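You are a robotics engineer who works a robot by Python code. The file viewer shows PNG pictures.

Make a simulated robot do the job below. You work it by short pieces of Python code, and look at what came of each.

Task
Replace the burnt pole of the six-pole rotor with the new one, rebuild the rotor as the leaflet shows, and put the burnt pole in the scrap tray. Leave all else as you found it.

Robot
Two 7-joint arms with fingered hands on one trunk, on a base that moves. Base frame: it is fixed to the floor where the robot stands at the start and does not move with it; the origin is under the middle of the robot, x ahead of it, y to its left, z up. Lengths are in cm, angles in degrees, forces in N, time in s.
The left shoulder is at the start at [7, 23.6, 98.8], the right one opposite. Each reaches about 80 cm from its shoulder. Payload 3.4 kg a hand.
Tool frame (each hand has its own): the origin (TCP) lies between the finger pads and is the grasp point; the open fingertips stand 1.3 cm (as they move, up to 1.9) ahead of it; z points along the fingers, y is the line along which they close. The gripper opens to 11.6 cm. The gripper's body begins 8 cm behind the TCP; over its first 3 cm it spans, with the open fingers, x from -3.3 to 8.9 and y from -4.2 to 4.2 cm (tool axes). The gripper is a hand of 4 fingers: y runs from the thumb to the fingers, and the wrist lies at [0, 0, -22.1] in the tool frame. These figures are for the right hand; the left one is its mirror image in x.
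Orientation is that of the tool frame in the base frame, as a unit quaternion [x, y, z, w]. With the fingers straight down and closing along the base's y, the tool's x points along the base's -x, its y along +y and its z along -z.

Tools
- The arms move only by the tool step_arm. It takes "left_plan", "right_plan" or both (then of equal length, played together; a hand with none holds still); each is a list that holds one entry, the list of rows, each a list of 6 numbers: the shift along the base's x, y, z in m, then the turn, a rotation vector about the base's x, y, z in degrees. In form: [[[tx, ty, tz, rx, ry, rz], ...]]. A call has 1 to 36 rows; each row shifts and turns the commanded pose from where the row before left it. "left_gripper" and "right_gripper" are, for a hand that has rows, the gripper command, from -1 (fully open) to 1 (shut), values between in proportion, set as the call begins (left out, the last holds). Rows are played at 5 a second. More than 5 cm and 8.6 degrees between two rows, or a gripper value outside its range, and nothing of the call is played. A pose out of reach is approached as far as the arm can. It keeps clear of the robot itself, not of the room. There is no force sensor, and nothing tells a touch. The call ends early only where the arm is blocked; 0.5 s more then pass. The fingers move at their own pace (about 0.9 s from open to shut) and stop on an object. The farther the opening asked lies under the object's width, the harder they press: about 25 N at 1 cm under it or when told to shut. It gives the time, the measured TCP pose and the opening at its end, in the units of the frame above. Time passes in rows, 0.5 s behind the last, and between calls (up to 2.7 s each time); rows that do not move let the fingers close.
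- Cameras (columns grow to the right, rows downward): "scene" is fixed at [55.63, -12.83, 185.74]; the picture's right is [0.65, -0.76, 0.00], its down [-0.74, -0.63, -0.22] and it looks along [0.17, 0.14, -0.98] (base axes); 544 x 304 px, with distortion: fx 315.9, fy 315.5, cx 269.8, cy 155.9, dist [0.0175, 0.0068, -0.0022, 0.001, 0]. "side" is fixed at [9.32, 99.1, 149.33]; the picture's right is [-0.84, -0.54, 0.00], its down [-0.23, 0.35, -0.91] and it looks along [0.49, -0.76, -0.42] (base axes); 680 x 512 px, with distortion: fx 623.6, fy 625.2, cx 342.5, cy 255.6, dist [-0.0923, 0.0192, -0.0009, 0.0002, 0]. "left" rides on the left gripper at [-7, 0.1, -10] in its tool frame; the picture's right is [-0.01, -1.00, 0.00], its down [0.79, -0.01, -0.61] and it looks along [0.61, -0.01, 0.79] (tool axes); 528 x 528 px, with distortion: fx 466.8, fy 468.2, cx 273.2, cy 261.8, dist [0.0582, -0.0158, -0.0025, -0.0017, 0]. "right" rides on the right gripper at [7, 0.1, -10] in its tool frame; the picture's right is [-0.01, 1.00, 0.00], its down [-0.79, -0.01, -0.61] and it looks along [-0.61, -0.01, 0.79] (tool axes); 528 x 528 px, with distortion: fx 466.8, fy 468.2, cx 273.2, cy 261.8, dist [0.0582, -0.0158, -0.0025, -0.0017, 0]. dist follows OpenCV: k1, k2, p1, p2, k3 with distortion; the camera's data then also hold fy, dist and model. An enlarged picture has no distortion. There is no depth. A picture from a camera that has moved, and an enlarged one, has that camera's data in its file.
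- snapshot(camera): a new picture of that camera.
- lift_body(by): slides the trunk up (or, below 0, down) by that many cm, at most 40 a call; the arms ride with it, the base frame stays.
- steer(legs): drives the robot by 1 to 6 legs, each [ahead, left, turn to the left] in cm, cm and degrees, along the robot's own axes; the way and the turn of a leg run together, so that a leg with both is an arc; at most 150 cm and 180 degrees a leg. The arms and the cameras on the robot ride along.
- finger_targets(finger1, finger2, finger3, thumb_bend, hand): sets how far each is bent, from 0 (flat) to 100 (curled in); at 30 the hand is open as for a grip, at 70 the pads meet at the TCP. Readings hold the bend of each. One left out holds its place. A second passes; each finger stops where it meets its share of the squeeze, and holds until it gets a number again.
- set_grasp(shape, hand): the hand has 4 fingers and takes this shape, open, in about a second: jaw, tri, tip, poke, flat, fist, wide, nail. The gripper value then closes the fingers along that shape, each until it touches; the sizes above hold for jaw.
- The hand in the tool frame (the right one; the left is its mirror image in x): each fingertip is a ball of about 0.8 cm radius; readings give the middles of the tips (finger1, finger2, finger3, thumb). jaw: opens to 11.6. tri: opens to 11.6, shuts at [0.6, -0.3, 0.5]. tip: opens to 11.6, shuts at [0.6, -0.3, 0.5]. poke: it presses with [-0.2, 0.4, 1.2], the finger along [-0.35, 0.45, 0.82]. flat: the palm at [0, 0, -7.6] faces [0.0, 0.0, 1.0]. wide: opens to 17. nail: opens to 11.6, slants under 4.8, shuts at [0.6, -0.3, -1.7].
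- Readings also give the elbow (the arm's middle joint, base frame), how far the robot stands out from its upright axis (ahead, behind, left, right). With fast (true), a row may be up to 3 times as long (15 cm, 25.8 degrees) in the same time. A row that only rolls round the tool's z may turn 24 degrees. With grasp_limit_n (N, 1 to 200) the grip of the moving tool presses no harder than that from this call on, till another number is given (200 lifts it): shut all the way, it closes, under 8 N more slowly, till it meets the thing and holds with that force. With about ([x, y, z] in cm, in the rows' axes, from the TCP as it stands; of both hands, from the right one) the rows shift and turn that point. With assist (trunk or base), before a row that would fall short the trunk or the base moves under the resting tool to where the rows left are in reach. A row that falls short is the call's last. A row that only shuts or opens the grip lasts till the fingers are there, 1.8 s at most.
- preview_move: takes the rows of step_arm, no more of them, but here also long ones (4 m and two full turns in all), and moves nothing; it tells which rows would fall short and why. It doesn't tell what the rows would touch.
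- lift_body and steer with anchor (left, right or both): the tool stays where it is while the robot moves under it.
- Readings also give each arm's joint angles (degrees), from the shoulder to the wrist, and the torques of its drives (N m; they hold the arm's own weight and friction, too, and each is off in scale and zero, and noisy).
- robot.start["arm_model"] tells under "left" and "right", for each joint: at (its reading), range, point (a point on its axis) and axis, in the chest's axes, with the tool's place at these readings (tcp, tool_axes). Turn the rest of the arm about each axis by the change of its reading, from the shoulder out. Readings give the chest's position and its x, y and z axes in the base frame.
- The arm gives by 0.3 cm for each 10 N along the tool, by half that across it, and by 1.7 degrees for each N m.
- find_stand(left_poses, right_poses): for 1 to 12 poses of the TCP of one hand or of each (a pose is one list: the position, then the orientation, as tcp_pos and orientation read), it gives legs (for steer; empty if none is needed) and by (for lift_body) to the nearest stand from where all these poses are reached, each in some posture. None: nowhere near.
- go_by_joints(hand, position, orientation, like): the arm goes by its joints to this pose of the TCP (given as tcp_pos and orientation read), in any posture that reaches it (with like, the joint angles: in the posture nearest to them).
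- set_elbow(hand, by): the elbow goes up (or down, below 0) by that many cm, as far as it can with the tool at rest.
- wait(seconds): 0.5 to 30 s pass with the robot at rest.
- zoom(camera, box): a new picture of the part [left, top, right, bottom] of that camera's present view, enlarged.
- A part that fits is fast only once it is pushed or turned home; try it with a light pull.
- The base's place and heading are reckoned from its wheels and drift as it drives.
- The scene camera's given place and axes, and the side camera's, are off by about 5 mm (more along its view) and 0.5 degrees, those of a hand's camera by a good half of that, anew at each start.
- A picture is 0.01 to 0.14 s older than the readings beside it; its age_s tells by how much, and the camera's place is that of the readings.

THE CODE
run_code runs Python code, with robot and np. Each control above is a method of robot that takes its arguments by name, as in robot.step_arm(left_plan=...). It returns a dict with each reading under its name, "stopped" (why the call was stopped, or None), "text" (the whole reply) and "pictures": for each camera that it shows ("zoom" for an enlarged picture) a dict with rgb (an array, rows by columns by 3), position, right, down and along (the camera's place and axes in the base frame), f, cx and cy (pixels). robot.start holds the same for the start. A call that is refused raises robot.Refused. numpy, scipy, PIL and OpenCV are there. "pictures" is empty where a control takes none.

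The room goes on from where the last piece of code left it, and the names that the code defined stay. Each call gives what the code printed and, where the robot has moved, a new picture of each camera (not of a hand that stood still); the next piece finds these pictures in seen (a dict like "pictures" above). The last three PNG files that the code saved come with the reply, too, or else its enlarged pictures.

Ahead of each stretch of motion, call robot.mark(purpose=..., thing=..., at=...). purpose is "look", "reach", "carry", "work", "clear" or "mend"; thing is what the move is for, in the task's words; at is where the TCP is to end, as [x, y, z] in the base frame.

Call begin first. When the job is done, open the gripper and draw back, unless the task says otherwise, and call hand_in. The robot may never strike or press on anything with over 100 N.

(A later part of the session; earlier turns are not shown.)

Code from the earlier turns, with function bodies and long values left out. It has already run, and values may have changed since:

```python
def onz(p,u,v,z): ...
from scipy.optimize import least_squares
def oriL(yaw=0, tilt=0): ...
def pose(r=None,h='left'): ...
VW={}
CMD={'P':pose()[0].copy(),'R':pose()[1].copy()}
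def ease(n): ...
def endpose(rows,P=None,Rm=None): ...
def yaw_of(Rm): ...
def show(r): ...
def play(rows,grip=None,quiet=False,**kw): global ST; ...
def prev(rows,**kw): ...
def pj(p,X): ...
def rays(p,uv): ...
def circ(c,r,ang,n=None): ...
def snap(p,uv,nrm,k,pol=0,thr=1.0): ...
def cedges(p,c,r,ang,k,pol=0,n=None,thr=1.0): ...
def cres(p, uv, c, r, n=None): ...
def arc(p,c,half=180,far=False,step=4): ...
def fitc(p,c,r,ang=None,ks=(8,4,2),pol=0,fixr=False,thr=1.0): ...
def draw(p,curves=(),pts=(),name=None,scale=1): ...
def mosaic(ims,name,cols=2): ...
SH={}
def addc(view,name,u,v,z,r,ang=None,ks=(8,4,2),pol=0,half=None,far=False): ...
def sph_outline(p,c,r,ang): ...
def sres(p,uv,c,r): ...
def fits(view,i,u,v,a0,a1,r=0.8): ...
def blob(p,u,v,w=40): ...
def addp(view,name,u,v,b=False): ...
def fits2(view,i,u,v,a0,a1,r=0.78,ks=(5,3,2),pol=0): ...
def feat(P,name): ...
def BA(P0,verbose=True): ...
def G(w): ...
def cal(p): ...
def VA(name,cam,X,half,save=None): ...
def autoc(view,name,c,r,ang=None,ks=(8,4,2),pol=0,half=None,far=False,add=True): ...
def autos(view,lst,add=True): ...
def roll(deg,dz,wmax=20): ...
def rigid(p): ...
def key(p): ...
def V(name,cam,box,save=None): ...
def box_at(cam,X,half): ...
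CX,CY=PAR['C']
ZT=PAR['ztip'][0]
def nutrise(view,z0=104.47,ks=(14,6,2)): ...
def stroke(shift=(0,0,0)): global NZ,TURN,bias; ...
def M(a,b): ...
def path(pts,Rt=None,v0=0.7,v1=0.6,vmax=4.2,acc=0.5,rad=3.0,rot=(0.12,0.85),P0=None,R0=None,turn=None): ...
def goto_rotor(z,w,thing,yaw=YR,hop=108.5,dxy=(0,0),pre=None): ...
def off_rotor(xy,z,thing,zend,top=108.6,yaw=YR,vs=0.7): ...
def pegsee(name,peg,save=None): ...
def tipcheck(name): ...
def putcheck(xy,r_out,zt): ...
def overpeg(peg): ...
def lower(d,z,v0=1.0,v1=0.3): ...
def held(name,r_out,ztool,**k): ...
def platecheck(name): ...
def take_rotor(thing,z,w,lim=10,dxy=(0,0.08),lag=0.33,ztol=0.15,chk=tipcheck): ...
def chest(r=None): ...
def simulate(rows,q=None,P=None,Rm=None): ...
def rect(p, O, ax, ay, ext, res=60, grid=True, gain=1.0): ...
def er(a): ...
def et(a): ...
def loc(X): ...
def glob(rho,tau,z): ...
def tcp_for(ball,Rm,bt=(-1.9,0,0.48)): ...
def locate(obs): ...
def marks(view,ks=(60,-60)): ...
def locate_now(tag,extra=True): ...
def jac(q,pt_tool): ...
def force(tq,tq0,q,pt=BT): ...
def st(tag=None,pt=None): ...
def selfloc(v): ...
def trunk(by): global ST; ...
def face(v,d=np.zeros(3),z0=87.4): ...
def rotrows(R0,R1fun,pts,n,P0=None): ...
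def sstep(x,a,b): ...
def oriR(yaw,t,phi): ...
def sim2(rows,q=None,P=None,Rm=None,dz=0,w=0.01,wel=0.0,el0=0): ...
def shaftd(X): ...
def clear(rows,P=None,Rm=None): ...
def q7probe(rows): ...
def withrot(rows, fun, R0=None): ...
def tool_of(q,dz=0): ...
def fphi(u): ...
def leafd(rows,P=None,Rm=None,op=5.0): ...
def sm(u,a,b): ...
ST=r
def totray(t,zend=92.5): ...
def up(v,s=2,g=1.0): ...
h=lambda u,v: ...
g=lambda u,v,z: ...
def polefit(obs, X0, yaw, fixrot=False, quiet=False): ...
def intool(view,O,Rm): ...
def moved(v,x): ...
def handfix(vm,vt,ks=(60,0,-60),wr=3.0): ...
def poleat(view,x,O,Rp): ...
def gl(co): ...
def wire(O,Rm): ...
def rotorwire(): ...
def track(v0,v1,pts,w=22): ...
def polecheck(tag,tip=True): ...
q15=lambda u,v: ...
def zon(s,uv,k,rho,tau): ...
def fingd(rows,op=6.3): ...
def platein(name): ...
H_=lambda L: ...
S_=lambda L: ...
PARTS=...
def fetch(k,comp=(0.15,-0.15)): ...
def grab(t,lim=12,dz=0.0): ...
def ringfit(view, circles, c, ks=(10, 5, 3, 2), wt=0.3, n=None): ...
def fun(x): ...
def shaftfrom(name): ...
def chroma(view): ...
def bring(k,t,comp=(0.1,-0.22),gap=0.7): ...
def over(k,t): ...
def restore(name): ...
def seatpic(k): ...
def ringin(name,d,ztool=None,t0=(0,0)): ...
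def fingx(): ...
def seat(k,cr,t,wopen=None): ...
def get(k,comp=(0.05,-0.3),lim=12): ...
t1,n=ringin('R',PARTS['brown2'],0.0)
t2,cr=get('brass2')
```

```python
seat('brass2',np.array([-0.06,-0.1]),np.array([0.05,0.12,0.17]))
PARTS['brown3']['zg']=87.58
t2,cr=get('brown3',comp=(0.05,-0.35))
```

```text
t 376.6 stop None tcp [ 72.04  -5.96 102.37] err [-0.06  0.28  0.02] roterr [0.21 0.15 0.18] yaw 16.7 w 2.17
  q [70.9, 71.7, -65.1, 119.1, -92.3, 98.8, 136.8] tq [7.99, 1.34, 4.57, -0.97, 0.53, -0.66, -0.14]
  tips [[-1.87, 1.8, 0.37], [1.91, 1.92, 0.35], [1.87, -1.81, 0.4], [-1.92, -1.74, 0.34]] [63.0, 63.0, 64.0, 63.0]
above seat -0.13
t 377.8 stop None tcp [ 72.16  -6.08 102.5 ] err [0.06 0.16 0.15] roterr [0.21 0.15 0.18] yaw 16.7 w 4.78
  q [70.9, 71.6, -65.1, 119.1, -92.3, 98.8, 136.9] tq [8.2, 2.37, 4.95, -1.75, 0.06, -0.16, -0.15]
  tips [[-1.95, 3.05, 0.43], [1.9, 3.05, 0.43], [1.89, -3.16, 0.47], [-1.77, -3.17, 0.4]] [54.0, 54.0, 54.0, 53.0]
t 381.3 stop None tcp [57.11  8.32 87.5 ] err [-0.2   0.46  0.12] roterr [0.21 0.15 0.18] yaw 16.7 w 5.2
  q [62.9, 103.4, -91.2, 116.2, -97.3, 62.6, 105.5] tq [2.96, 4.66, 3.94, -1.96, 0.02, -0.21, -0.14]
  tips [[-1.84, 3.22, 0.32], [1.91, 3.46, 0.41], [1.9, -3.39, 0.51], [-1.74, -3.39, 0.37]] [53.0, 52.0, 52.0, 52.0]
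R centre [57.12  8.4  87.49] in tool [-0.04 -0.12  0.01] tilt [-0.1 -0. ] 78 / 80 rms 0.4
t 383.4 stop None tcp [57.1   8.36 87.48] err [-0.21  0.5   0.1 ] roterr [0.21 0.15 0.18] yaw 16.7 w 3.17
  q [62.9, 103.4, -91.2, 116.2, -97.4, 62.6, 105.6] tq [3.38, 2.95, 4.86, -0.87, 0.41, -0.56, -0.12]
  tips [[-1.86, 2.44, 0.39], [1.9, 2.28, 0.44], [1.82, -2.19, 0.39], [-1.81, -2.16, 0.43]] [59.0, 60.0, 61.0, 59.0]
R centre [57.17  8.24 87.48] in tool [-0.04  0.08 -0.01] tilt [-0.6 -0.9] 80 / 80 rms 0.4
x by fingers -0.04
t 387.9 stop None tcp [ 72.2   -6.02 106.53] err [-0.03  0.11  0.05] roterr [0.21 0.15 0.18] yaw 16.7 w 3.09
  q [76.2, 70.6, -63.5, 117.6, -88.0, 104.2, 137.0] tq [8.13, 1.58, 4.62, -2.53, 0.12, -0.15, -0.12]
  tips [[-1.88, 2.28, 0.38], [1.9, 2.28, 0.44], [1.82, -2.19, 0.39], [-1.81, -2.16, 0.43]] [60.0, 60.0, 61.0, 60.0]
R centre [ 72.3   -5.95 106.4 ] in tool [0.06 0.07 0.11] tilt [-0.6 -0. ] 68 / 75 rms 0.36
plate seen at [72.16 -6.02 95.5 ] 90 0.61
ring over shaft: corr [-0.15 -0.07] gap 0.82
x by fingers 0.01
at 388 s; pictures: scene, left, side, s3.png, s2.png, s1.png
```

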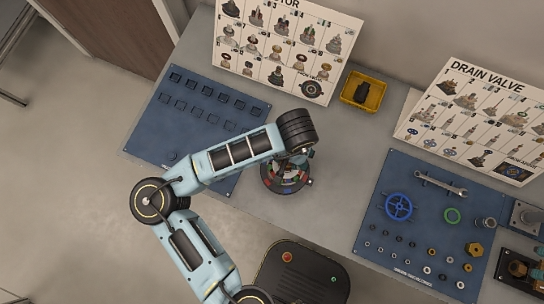

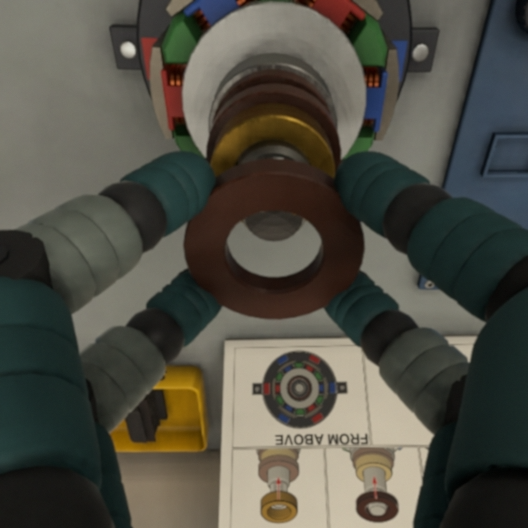

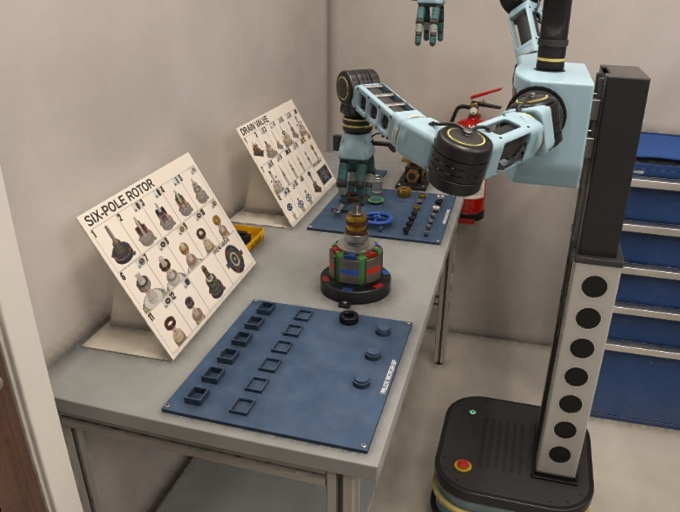

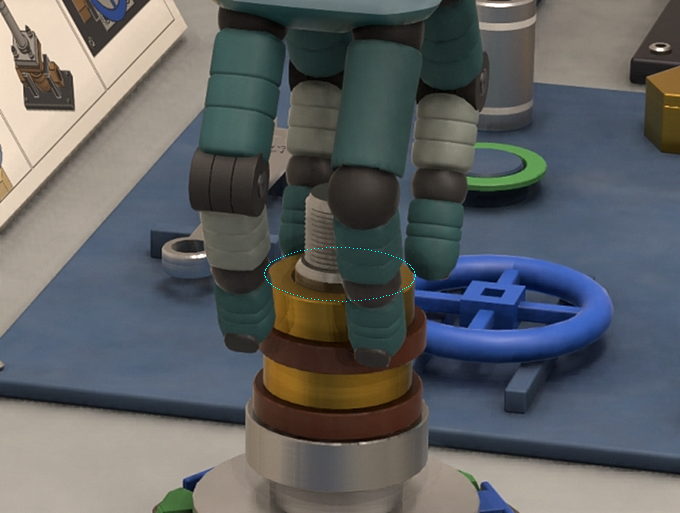

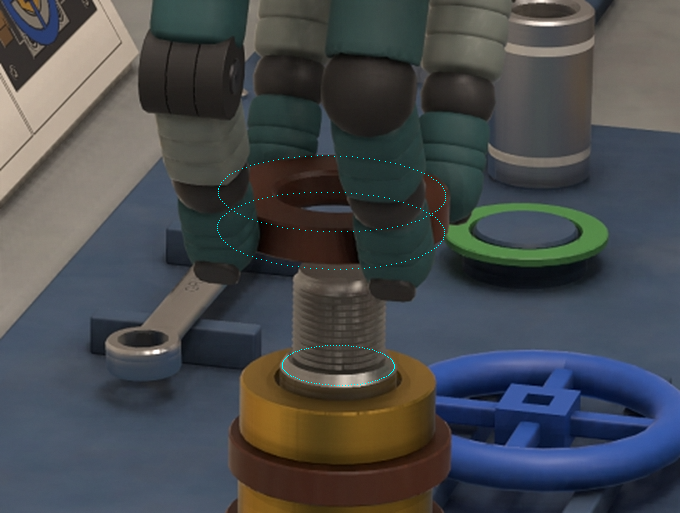

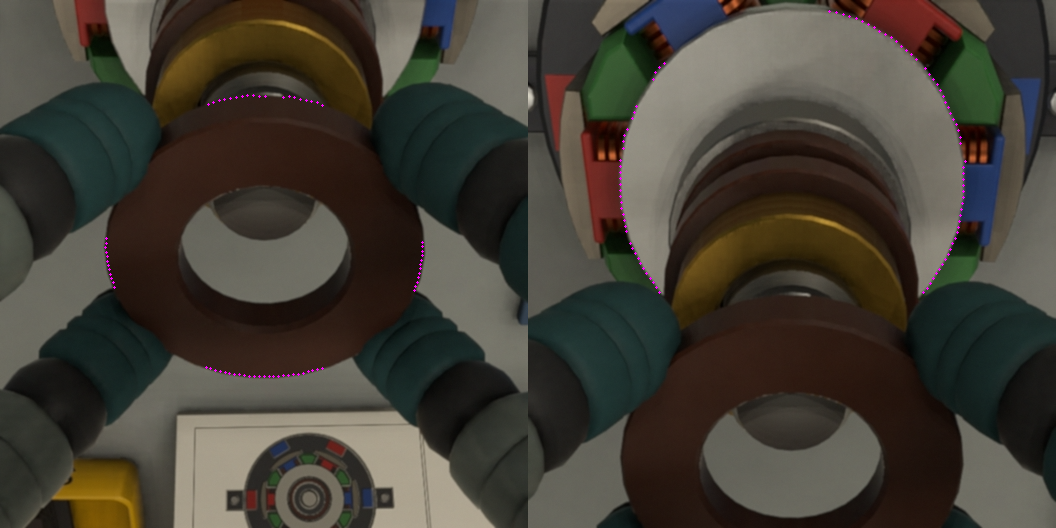

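```python
seat('brown3',np.array([-0.08,-0.05]),np.array([0.03,0.07,0.08]))
d=PARTS['nut'];d['r']=1.88;xy=np.array([65.08,8.08]);d['xy']=tuple(xy);P=CMD['P'];x,y=xy+[0.08,-0.38]
robot.mark(purpose='reach',thing='nut',at=[65.08,8.08,87.15])
rows=path([[P[0],P[1],109.3],[x,y,104],[x,y,87.0]],Rt=oriL(44),rad=[2.0,6],v0=0.9,v1=0.45,acc=0.45,rot=(0.25,0.8))
Pq,Rq=CMD['P'].copy(),CMD['R'].copy()
for w in rows:
    Pq,Rq=endpose([w],Pq,Rq);dd=np.hypot(*(Pq-P)[:2]);assert dd<0.25 or dd>9 or Pq[2]>106.6,(Pq,dd)
print(fingd(rows).round(1));r=prev(rows);assert 'every row' in r['text']
play(rows,grip=G(4.0));t,n=ringin('R',d);draw(VW['R'],pts=SH['R'],name='s1.png')
v=VA('stk','side',[CX,CY,100],48);up(v,1,1.3).save('s2.png')
```

```text
t 390.2 stop None tcp [ 72.11  -6.   103.23] err [-0.04  0.18  0.15] roterr [0.21 0.15 0.18] yaw 16.7 w 3.1
  q [72.4, 71.4, -65.5, 118.4, -91.4, 99.7, 136.6] tq [7.59, 1.68, 4.27, -2.28, -0.09, -0.48, -0.16]
  tips [[-1.88, 2.28, 0.38], [1.9, 2.28, 0.44], [1.82, -2.19, 0.39], [-1.81, -2.16, 0.43]] [60.0, 60.0, 61.0, 60.0]
above seat 0.0
t 391.4 stop None tcp [ 72.31  -5.86 103.14] err [0.16 0.32 0.06] roterr [0.21 0.15 0.18] yaw 16.7 w 5.29
  q [72.4, 71.5, -65.5, 118.5, -91.5, 99.5, 136.6] tq [8.21, 1.76, 4.68, -2.31, 0.06, -0.16, -0.16]
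  tips [[-1.94, 3.53, 0.37], [1.95, 3.41, 0.38], [1.85, -3.36, 0.5], [-1.88, -3.52, 0.38]] [52.0, 52.0, 52.0, 51.0]
[3.9 3.9 4.9 2.9 4.4 7.  8.1 8.8 8.8 8.8 8.8 8.8 8.8 8.8]
every row is in reach
left fingertips at the last pose, as now bent (base frame): [[66.2, 4.1, 86.7], [68.9, 6.8, 86.7], [64.1, 11.7, 86.6], [61.4, 9.1, 86.7]]
t 394.9 stop None tcp [65.2   8.02 87.15] err [0.04 0.32 0.15] roterr [0.21 0.09 0.16] yaw 44.2 w 4.02
  q [53.1, 88.1, -75.4, 105.3, -97.6, 68.9, 137.0] tq [4.65, 4.18, 3.24, -1.46, 0.23, -0.45, -0.14]
  tips [[-1.92, 2.75, 0.5], [1.85, 2.69, 0.51], [1.9, -2.77, 0.52], [-1.9, -2.86, 0.53]] [56.0, 57.0, 56.0, 56.0]
R centre [64.96  8.12 87.25] in tool [-0.05 -0.19 -0.11] tilt [ 0. -0.] 49 / 56 rms 0.5
at 395 s; pictures: scene, left, side, s3.png, s1.png, s2.png
```

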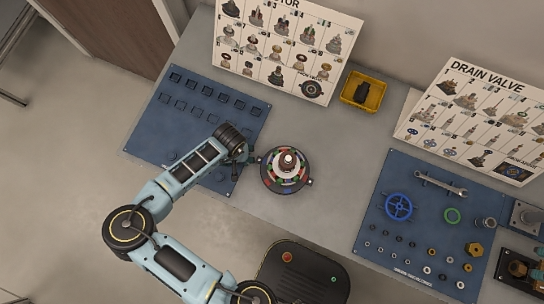

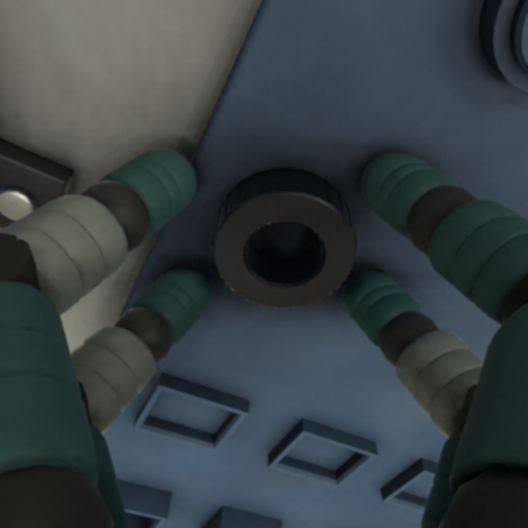

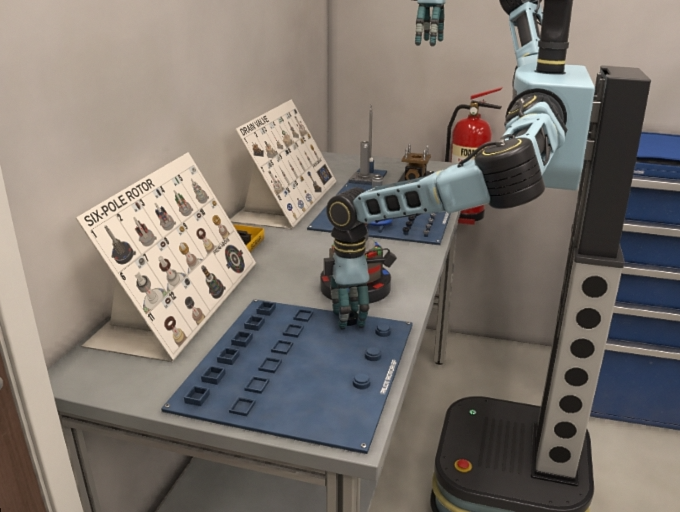

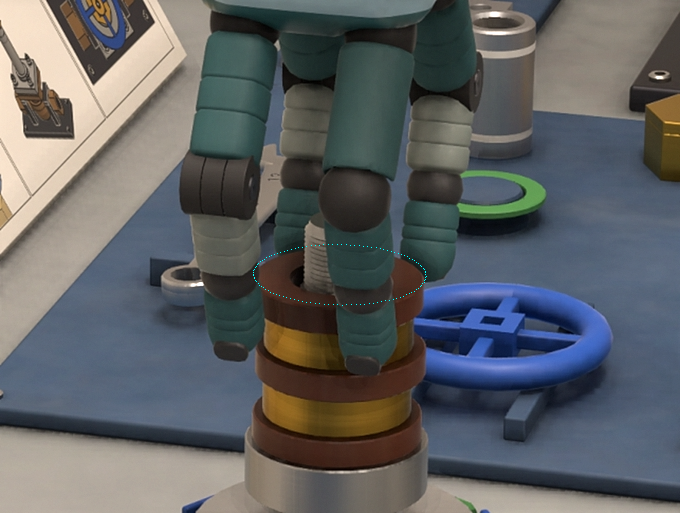

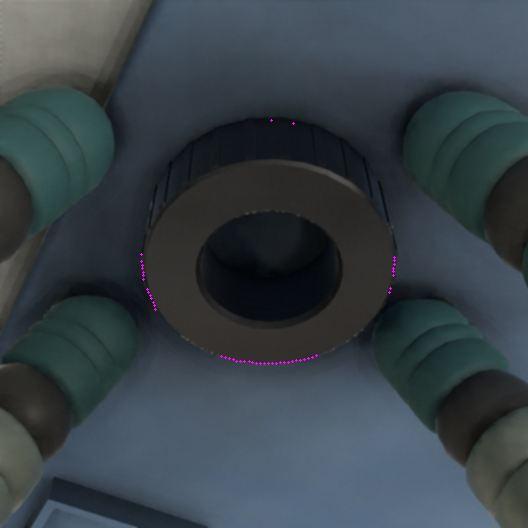

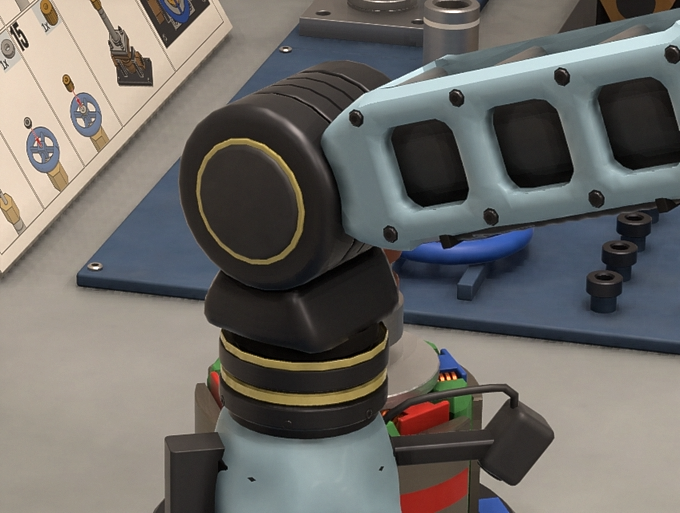

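```python
P_,R_=pose();v=VA('R','left',[*xy,87.0],110);chroma('R');p=cal(v);P_,R_=p['tool']
for z in (87.0,87.15):
    f=fitc(p,[65.1,8.25,z],1.85,ks=(20,8,3),pol=-1);g_=fitc(p,f['c'],1.08,ks=(12,6,3),pol=1)
    print(z,(R_.T@(f['c']-P_)).round(2),round(f['r'],3),f['n'],round(f['rms'],2),'bore',(R_.T@(g_['c']-P_)).round(2),round(g_['r'],3),g_['n'],round(g_['rms'],2))
q_=dict(p);q_['rgb']=np.clip(p['rgb']*2.0,0,255).astype(np.uint8);draw(q_,pts=[f['uv'],g_['uv']],name='s1.png',scale=2);print(P_)
```

```text
87.0 [ 0.08 -0.21  0.14] 1.915 65 0.55 bore [ 0.04 -0.21  0.14] 1.033 75 0.45
87.15 [-0.03 -0.21 -0.01] 1.886 65 0.55 bore [-0.07 -0.2  -0.01] 1.017 75 0.45
[65.12524793  8.02126166 87.13560409]
at 395 s; pictures: s1.png
```

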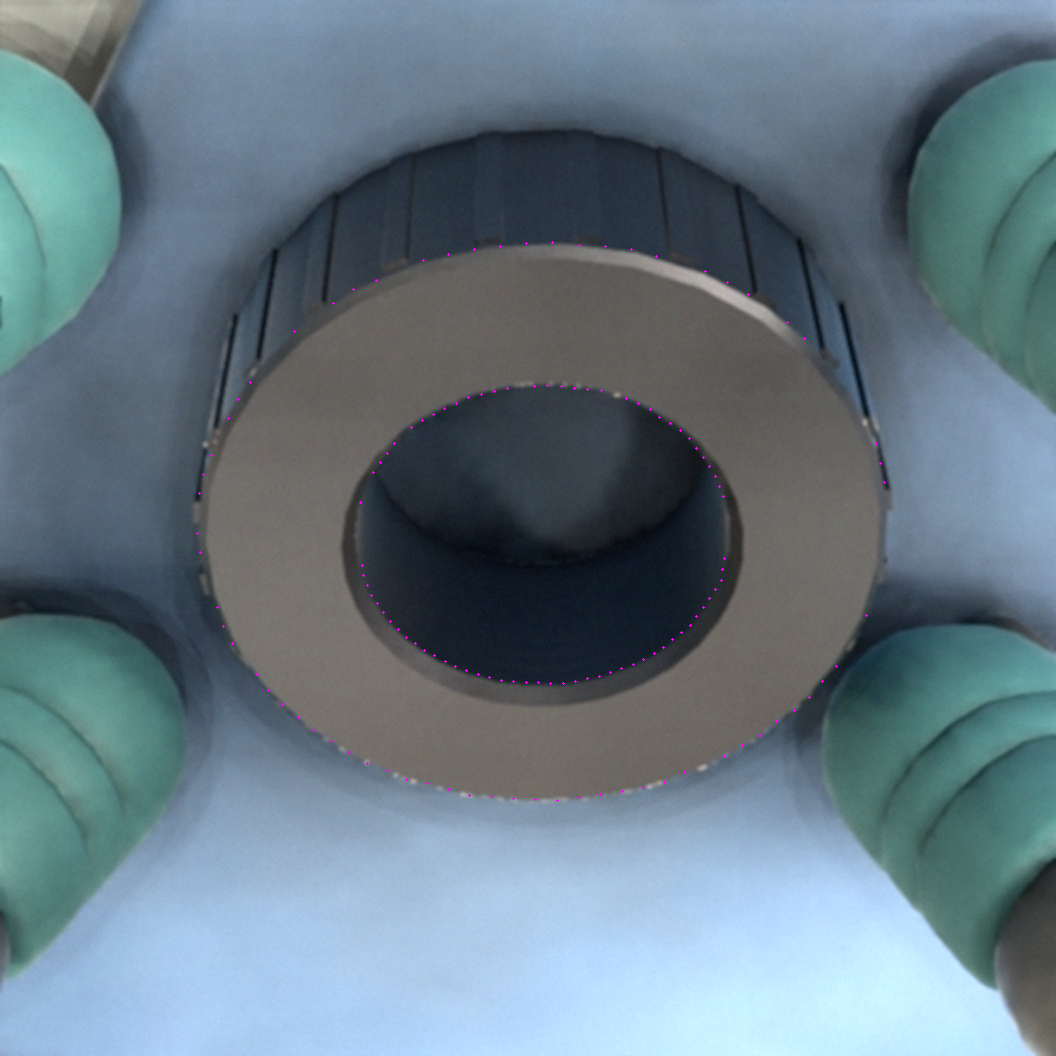

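```python
grab(np.array([0.03,-0.21,0.07]),14)
print('x by fingers',fingx())
def nutin(name,tz=0.08):
    P_,R_=pose();v=VA(name,'left',P_+R_@[0,0,tz],110);p=cal(v);P_,R_=p['tool'];c=P_+R_@[0.03,0,tz]
    return p,P_,R_,c
p,P_,R_,c=nutin('R');chroma('R');p=cal(VW['R'])
g_=fitc(p,c-[0,0,0.05],1.03,ks=(16,8,3),pol=1,fixr=True);t1=R_.T@(g_['c']-P_);t1[2]=0.08;print(t1.round(2),g_['n'],round(g_['rms'],2))
assert np.hypot(*t1[:2])<0.35
d=PARTS['nut'];P=CMD['P'];off=(CMD['R']@np.array([t1[0],t1[1],0]))[:2];x,y=np.array([CX,CY])-off+[0.03,-0.27]
robot.mark(purpose='carry',thing='nut',at=[CX,CY,105.2])
mid=np.array([x,y])+(P[:2]-[x,y])/np.linalg.norm(P[:2]-[x,y])*8.5
rows=path([[P[0],P[1],101],[*mid,109.3],[x,y,109.3],[x,y,106.7]],v0=0.55,v1=0.35,vmax=3.6,acc=0.4,rad=[4,3,2,2])
Pq,Rq=CMD['P'].copy(),CMD['R'].copy();L=[]
for w in rows: Pq,Rq=endpose([w],Pq,Rq);L.append((round(float(np.hypot(Pq[0]-CX,Pq[1]-CY)),1),round(float(Pq[2]),1)))
print(L);assert all((dd>11 or z>103.5) and (dd>7.5 or z>106.6) for dd,z in L)
r=prev(rows);assert 'every row' in r['text']
play(rows)
p,P_,R_,c=nutin('R');up(VW['R'],2,2.2).save('s1.png');sh=shaftfrom('Rp');draw(VW['Rp'],pts=SH['Rp'],name='s3.png')
v=VA('Rs','side',[CX,CY,105],26);up(v,1,1.6).save('s2.png');print(P_,fingx())
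```

```text
t 396.4 stop None tcp [65.19  8.05 87.15] err [0.15 0.18 0.15] roterr [ 0.02 -0.36  0.05] yaw 44.0 w 1.97
  q [53.0, 88.3, -75.5, 105.2, -97.3, 68.3, 136.5] tq [4.19, 6.2, 2.9, -2.64, -0.19, 0.13, -0.15]
  tips [[-1.89, 1.86, 0.26], [1.93, 1.61, 0.35], [1.89, -1.36, 0.31], [-1.88, -1.41, 0.24]] [63.0, 65.0, 67.0, 64.0]
x by fingers -0.06
[-0.03  0.2   0.08] 70 0.6
[(15.6, 87.7), (15.6, 88.7), (15.6, 90.1), (15.6, 92.3), (15.6, 95.5), (15.3, 99.0), (14.1, 102.3), (12.0, 105.2), (9.6, 107.8), (6.4, 109.2), (3.4, 109.3), (1.4, 109.3), (0.3, 108.6), (0.1, 107.7), (0.1, 107.1), (0.1, 106.7)]
every row is in reach
left fingertips at the last pose, as now bent (base frame): [[72.0, -8.6, 106.5], [74.5, -5.7, 106.4], [72.5, -3.6, 106.5], [69.7, -6.2, 106.5]]
t 400.3 stop None tcp [ 72.15  -5.72 106.79] err [0.13 0.39 0.09] roterr [ 0.15 -0.06  0.05] yaw 44.0 w 1.91
  q [69.5, 69.6, -54.9, 117.6, -89.3, 107.1, 164.4] tq [8.12, 2.38, 4.97, -1.94, 0.09, -0.19, -0.18]
  tips [[-1.94, 1.85, 0.28], [1.93, 1.4, 0.31], [1.89, -1.19, 0.36], [-2.05, -1.38, 0.36]] [64.0, 66.0, 68.0, 64.0]
plate seen at [72.17 -6.   95.5 ] 79 0.61
[ 72.08414678  -5.74191998 106.76842426] -0.12
at 400 s; pictures: scene, left, side, s1.png, s3.png, s2.png
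```

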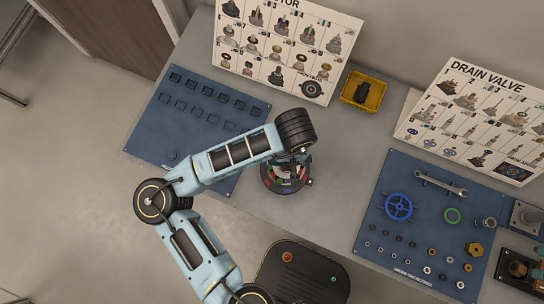

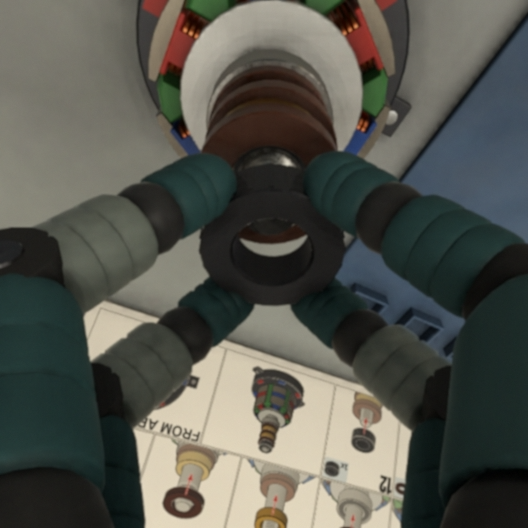

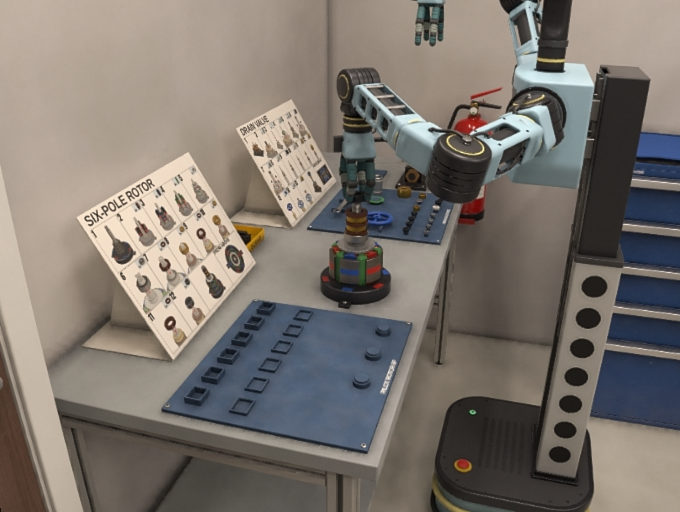

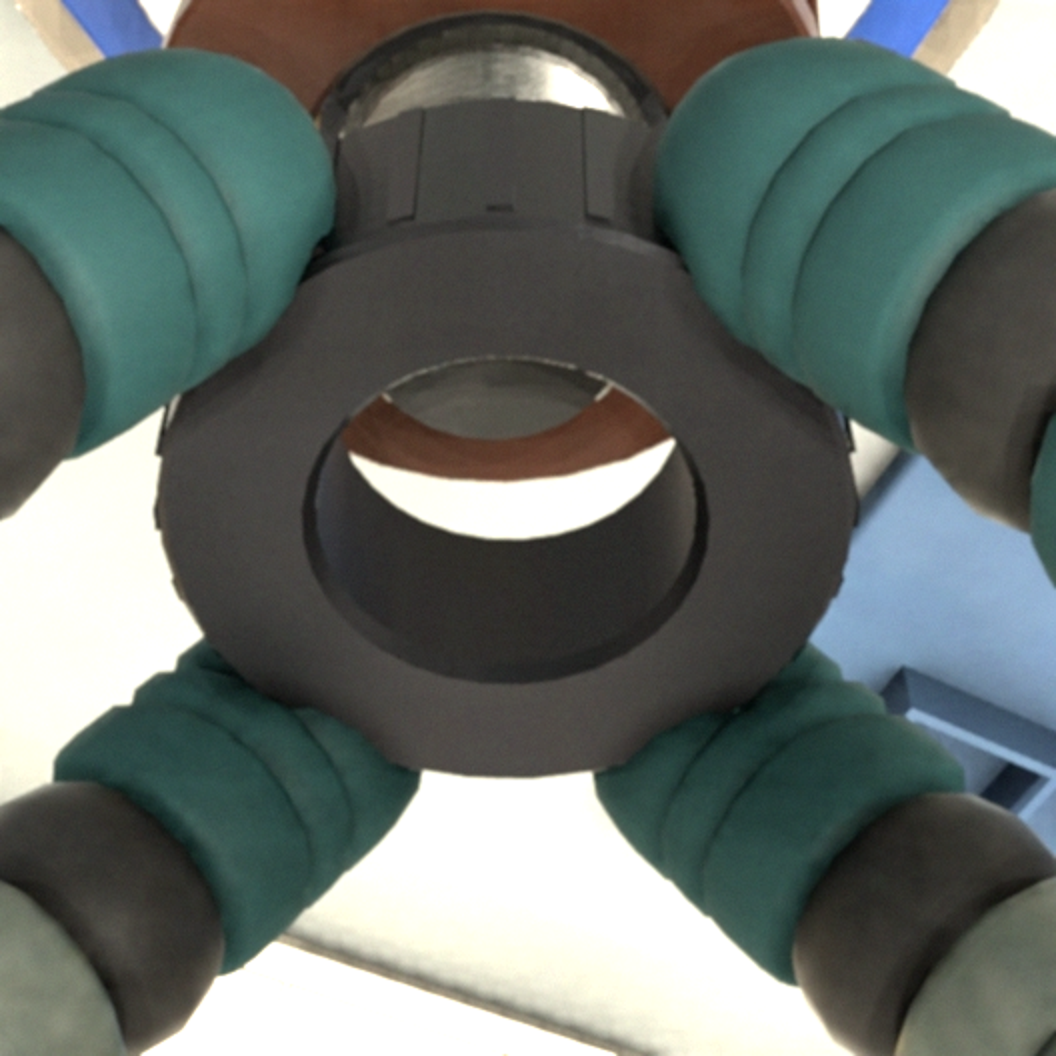

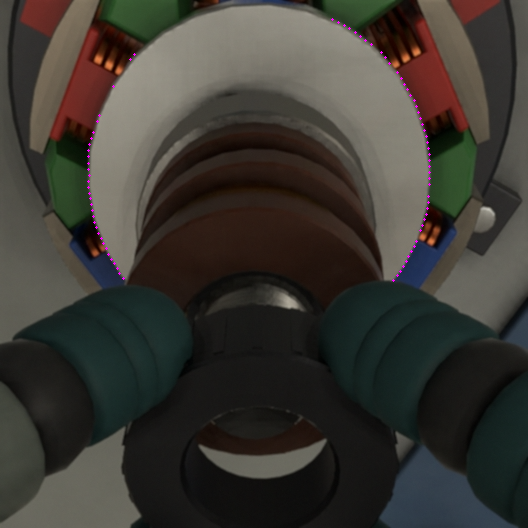

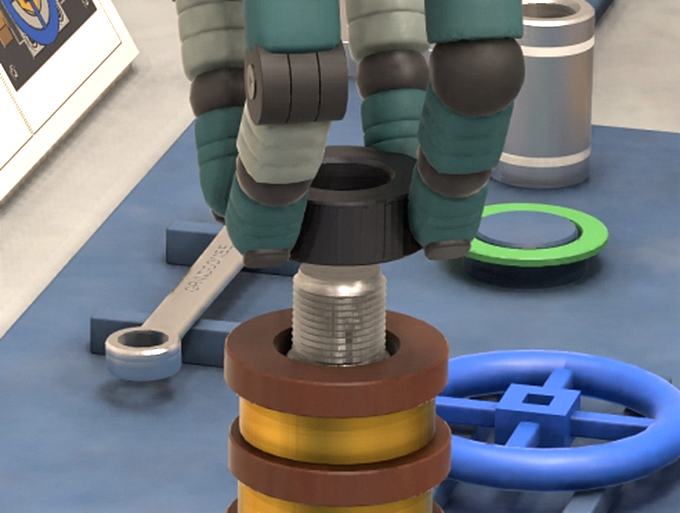

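```python
p=cal(VW['R']);s=cal(VW['Rs']);P_,R_=p['tool']
obs=[(p,H_([(160,490),(853,490),(505,776),(505,225),(205,635),(810,640)]),1.89,-0.03,0),(p,H_([(304,510),(709,510),(507,683),(505,357)]),1.10,0,0),
(p,H_([(348,452),(420,520),(510,540),(600,520),(676,440)]),1.03,-1.25,0),(p,H_([(505,100),(425,110),(585,110)]),1.89,-1.27,0),
(s,np.array([(320,261),(360,264),(400,259.)]),1.89,-1.29,1),(s,np.array([(330,201),(370,202),(400,196),(340,146),(380,149),(410,158.)]),1.88,-0.02,1),(s,np.array([(345,163),(396,177),(345,191.)]),1.10,0,1)]
tipuv=H_([(392,402),(440,429),(497,439),(550,429),(597,398)])
def fun(x):
    n=np.array([x[3],x[4],1.]);n/=np.linalg.norm(n);o=[]
    for pp,uv,r_,dz,side in obs: o.append(cres(pp,uv,x[:3]+n*dz+side*x[5:8],r_,n))
    tip=np.array([CX,CY,ZT])-x[5:8]
    return np.r_[np.concatenate(o),cres(p,tipuv,tip,0.865),x[5:8]*10]
sol=least_squares(fun,np.r_[P_,0,0,0,0,0],loss='soft_l1');x=sol.x;n=np.array([x[3],x[4],1.]);n/=np.linalg.norm(n)
print('nut top',x[:3].round(2),'tilt',np.degrees(x[3:5]).round(1),'true - read',x[5:].round(2),sol.fun.round(1))
NT=R_.T@(x[:3]-P_);print('in tool',NT.round(2),'normal in tool',(R_.T@n).round(3));bb=x[:3]-1.3*n+x[5:8];print('bore bottom - tip',(bb-[CX,CY,ZT]).round(2),'top - axis',(x[:3]+x[5:8]-[CX,CY,ZT]).round(2),'true tcp',(P_+x[5:8]).round(2))
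print(pj(s,[CX,CY,104.0]))
```

```text
nut top [ 72.07  -5.93 106.89] tilt [0.7 0.1] true - read [-0.02  0.01 -0.02] [ 1.   1.1  1.2  4.   0.2 -0.3  0.2 -0.2 -1.   0.5 -0.7 -0.7 -0.2 -0.3
  0.2 -1.7 -1.1 -0.7  0.2 -2.5 -3.8  2.8  0.6  1.1 -0.5 -0.4  1.   5.6
 -2.6 -0.1  0.2  0.5 -0.  -0.2  0.2 -0.2  0.1 -0.2]
in tool [-0.14  0.12 -0.12] normal in tool [ 0.012  0.006 -1.   ]
bore bottom - tip [-0.08  0.08  0.82] top - axis [-0.07  0.09  2.12] true tcp [ 72.07  -5.73 106.75]
[[338.81543687 300.76426627]]
at 400 s; pictures: none, as the robot has not moved
```

```python
tq0=np.array(ST['left_joint torques'])
P=CMD['P'];play(path([[P[0]+0.08,P[1]-0.02,P[2]-0.5],[P[0]+0.08,P[1]-0.02,104.85]],v0=0.35,v1=0.2,vmax=0.35,rad=0.1))
print('force',force(ST['left_joint torques'],tq0,ST['left_joint angles'],(0,0,0.5))[0])
VA('N','left',[CX,CY,105.1],110);NZ=nutrise('N',105.1);q_=dict(VW['N']);q_['rgb']=np.clip(q_['rgb']*2.0,0,255).astype(np.uint8);draw(q_,pts=SH['N'],name='s1.png',scale=2)
v=VA('Rs','side',[CX,CY,105],26);up(v,1,1.6).save('s2.png');print(VW['N']['tool'][0])
```

```text
t 402.2 stop None tcp [ 72.08  -5.93 105.01] err [-0.02  0.2   0.16] roterr [ 0.19 -0.17  0.2 ] yaw 44.2 w 1.93
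  q [67.3, 70.1, -56.0, 118.3, -91.1, 104.5, 164.2] tq [7.22, 1.42, 3.66, -1.86, 0.41, -0.15, -0.11]
  tips [[-1.94, 1.85, 0.28], [1.82, 1.38, 0.38], [1.89, -1.19, 0.36], [-1.91, -1.41, 0.25]] [64.0, 67.0, 68.0, 64.0]
force [-0.7  1.6 -3.4]
N tip [ 72.11  -5.96 104.75] 76 tool [-0.12  0.11  0.26] nut top 105.086 29
[ 72.11714719  -5.80619832 105.01026811]
at 402 s; pictures: scene, left, side, s1.png, s2.png
```

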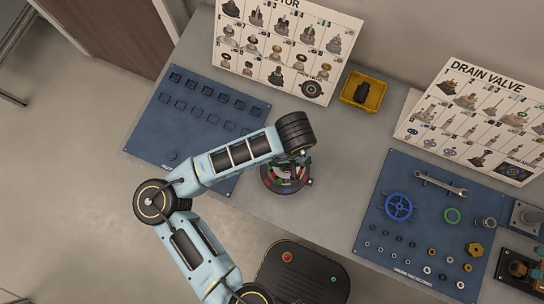

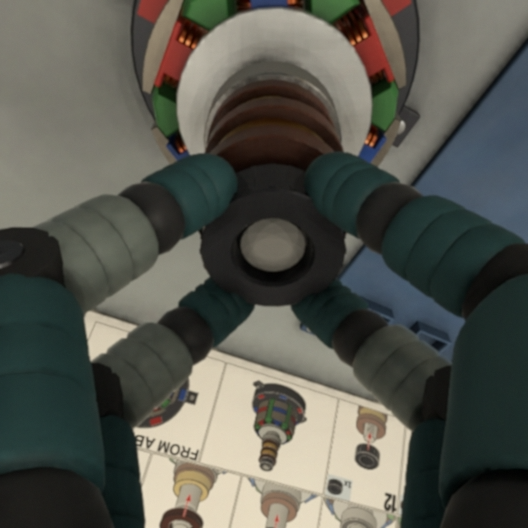

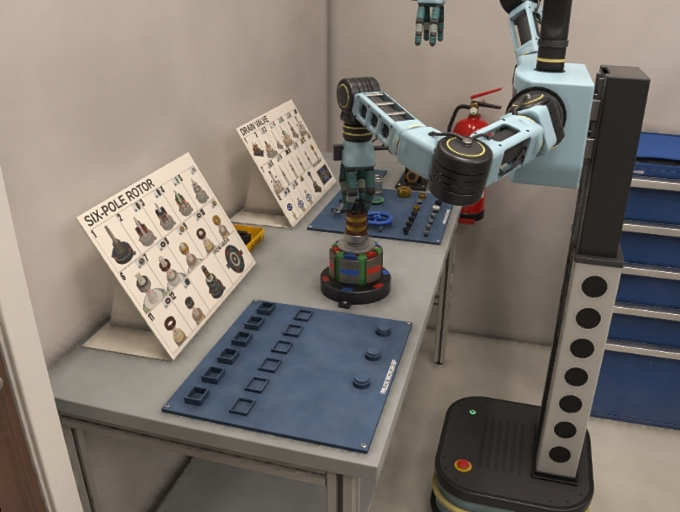

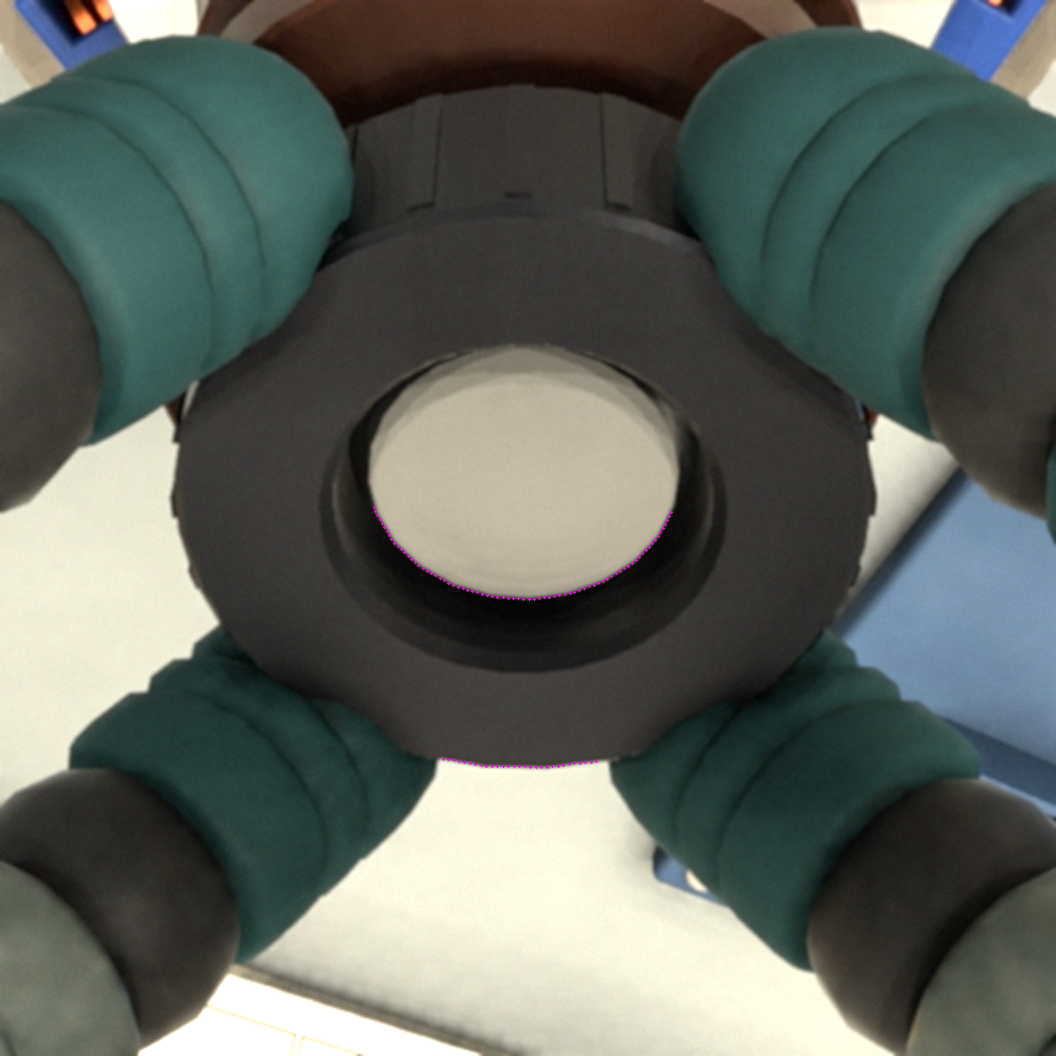

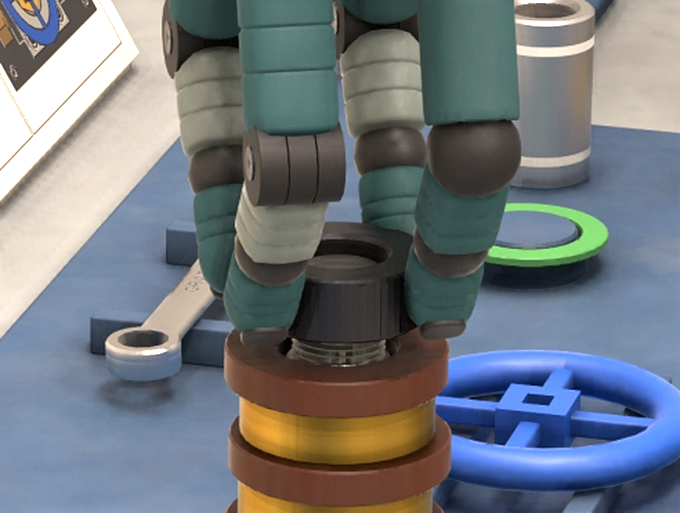

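```python
rows=roll(-328,-0.22,22)
for w in rows: w[1]+=-0.13/100/len(rows)
r=prev(rows);assert 'every row' in r['text']
robot.mark(purpose='work',thing='nut',at=[CX,CY,104.6])
play(rows)
print('force',force(ST['left_joint torques'],tq0,ST['left_joint angles'],(0,0,0.5))[0])
def nutlook(z0):
    VA('N','left',[CX,CY,z0],110);z=nutrise('N',z0);q_=dict(VW['N']);q_['rgb']=np.clip(q_['rgb']*2.0,0,255).astype(np.uint8);draw(q_,pts=SH['N'],name='s1.png')
    v=VA('Rs','side',[CX,CY,104.5],26);up(v,1,1.6).save('s2.png');return z
z=nutlook(NZ-0.137);print('sank',round(NZ-z,3));NZ=z;TURN=328
```

```text
every row is in reach
left fingertips at the last pose, as now bent (base frame): [[73.4, -8.3, 104.5], [73.9, -4.5, 104.5], [71.4, -3.9, 104.5], [70.3, -7.6, 104.5]]
t 406.1 stop None tcp [ 72.08  -5.86 104.87] err [-0.02  0.4   0.24] roterr [0.11 0.23 0.03] yaw 76.0 w 1.94
  q [66.9, 69.5, -55.9, 118.0, -91.5, 104.8, -163.9] tq [7.05, 0.24, 3.48, -1.32, 0.43, -1.22, -0.17]
  tips [[-1.88, 1.71, 0.38], [1.9, 1.25, 0.29], [1.89, -1.19, 0.36], [-1.88, -1.52, 0.27]] [64.0, 67.0, 67.0, 64.0]
force [-4.1  3.3 -5.1]
N tip [ 72.14  -5.94 104.75] 76 tool [-0.09  0.06  0.12] nut top 104.953 29
sank 0.132
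at 406 s; pictures: scene, left, side, s1.png, s2.png
```

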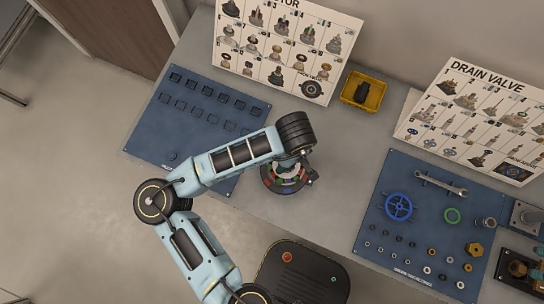

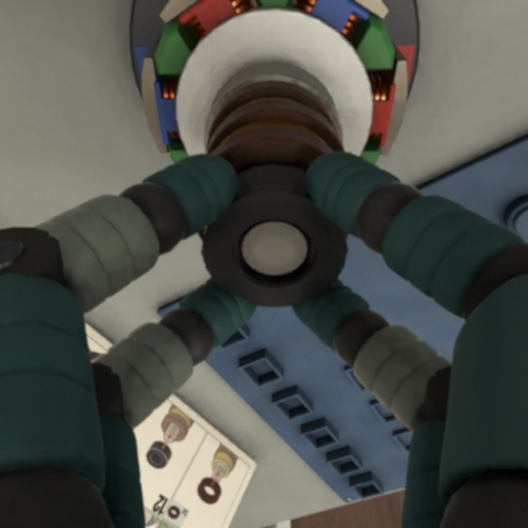

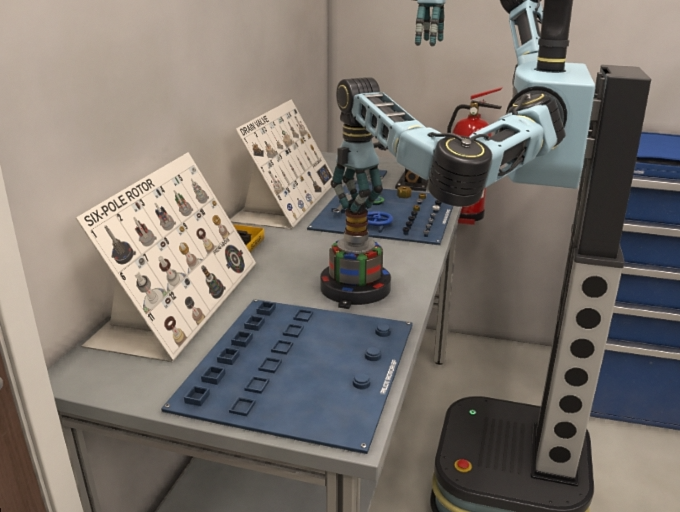

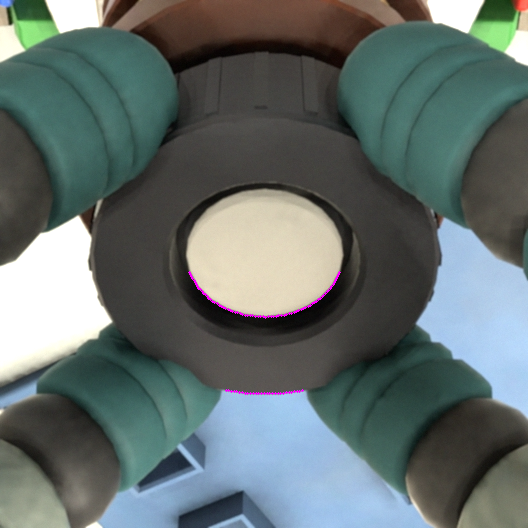

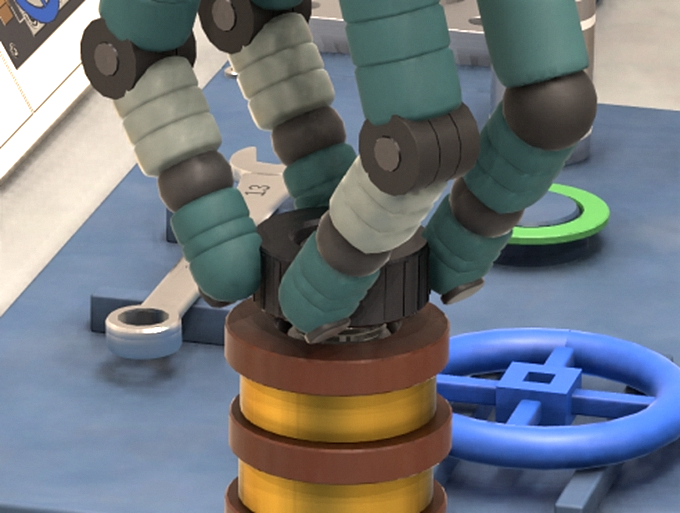

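```python
def screw(deg=328,lim=14,back=328,dz=0.1,up_=0.1,wmax=23):
    global NZ,TURN
    play([[0]*6]+roll(back,up_,23),grip=G(3.6),quiet=True)
    assert not ST['stopped']
    play([[0]*6]+roll(-deg,-dz,wmax),grip=1,grasp_limit_n=lim)
    z=nutlook(max(104.47,NZ-0.137*deg/328));d=NZ-z;NZ=z;TURN+=deg;print('turned',TURN,'sank',round(d,3),'q7 torque',ST['left_joint torques'][6]);return d
for i in range(3):
    d_=screw(up_=0.1 if i else 0.05)
    if d_<0.09 or ST['stopped']: break
```

```text
t 415.7 stop None tcp [ 72.16  -5.99 104.63] err [0.06 0.27 0.05] roterr [0.09 0.07 0.1 ] yaw 76.1 w 1.75
  q [68.3, 70.1, -57.0, 118.4, -90.7, 104.5, -163.6] tq [7.4, 2.61, 4.64, -1.29, 0.62, 0.04, -0.18]
  tips [[-1.88, 1.48, 0.4], [1.97, 1.32, 0.4], [1.89, -1.45, 0.42], [-1.89, -1.61, 0.42]] [65.0, 66.0, 65.0, 64.0]
N tip [ 72.08  -5.93 104.75] 76 tool [ 0.   -0.03 -0.07] nut top 104.822 29
turned 656 sank 0.132 q7 torque -0.18
t 425.3 stop None tcp [ 72.16  -5.99 104.47] err [ 0.06  0.27 -0.11] roterr [0.18 0.14 0.03] yaw 76.0 w 1.95
  q [69.0, 70.0, -57.3, 118.2, -90.4, 104.8, -163.5] tq [8.36, 2.42, 5.25, -1.74, 0.53, 0.05, -0.26]
  tips [[-1.84, 1.51, 0.34], [1.85, 1.4, 0.39], [1.87, -1.55, 0.46], [-1.93, -1.69, 0.37]] [65.0, 66.0, 65.0, 63.0]
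N tip [ 72.13  -6.06 104.75] 76 tool [-0.1  -0.06 -0.27] nut top 104.679 29
turned 984 sank 0.143 q7 torque -0.26
t 434.7 stop None tcp [ 72.1   -5.94 104.58] err [-0.    0.32  0.  ] roterr [0.09 0.07 0.03] yaw 76.0 w 1.62
  q [67.5, 69.5, -55.8, 118.1, -90.9, 105.3, -163.6] tq [10.04, 1.4, 6.06, -1.9, 0.0, -0.66, -0.23]
  tips [[-1.88, 1.58, 0.46], [1.89, 1.34, 0.39], [1.95, -1.43, 0.4], [-1.91, -1.47, 0.4]] [65.0, 66.0, 66.0, 65.0]
N tip [ 72.16  -5.98 104.75] 76 tool [-0.03  0.   -0.23] nut top 104.551 29
turned 1312 sank 0.127 q7 torque -0.23
at 435 s; pictures: scene, left, side, s1.png, s2.png
```

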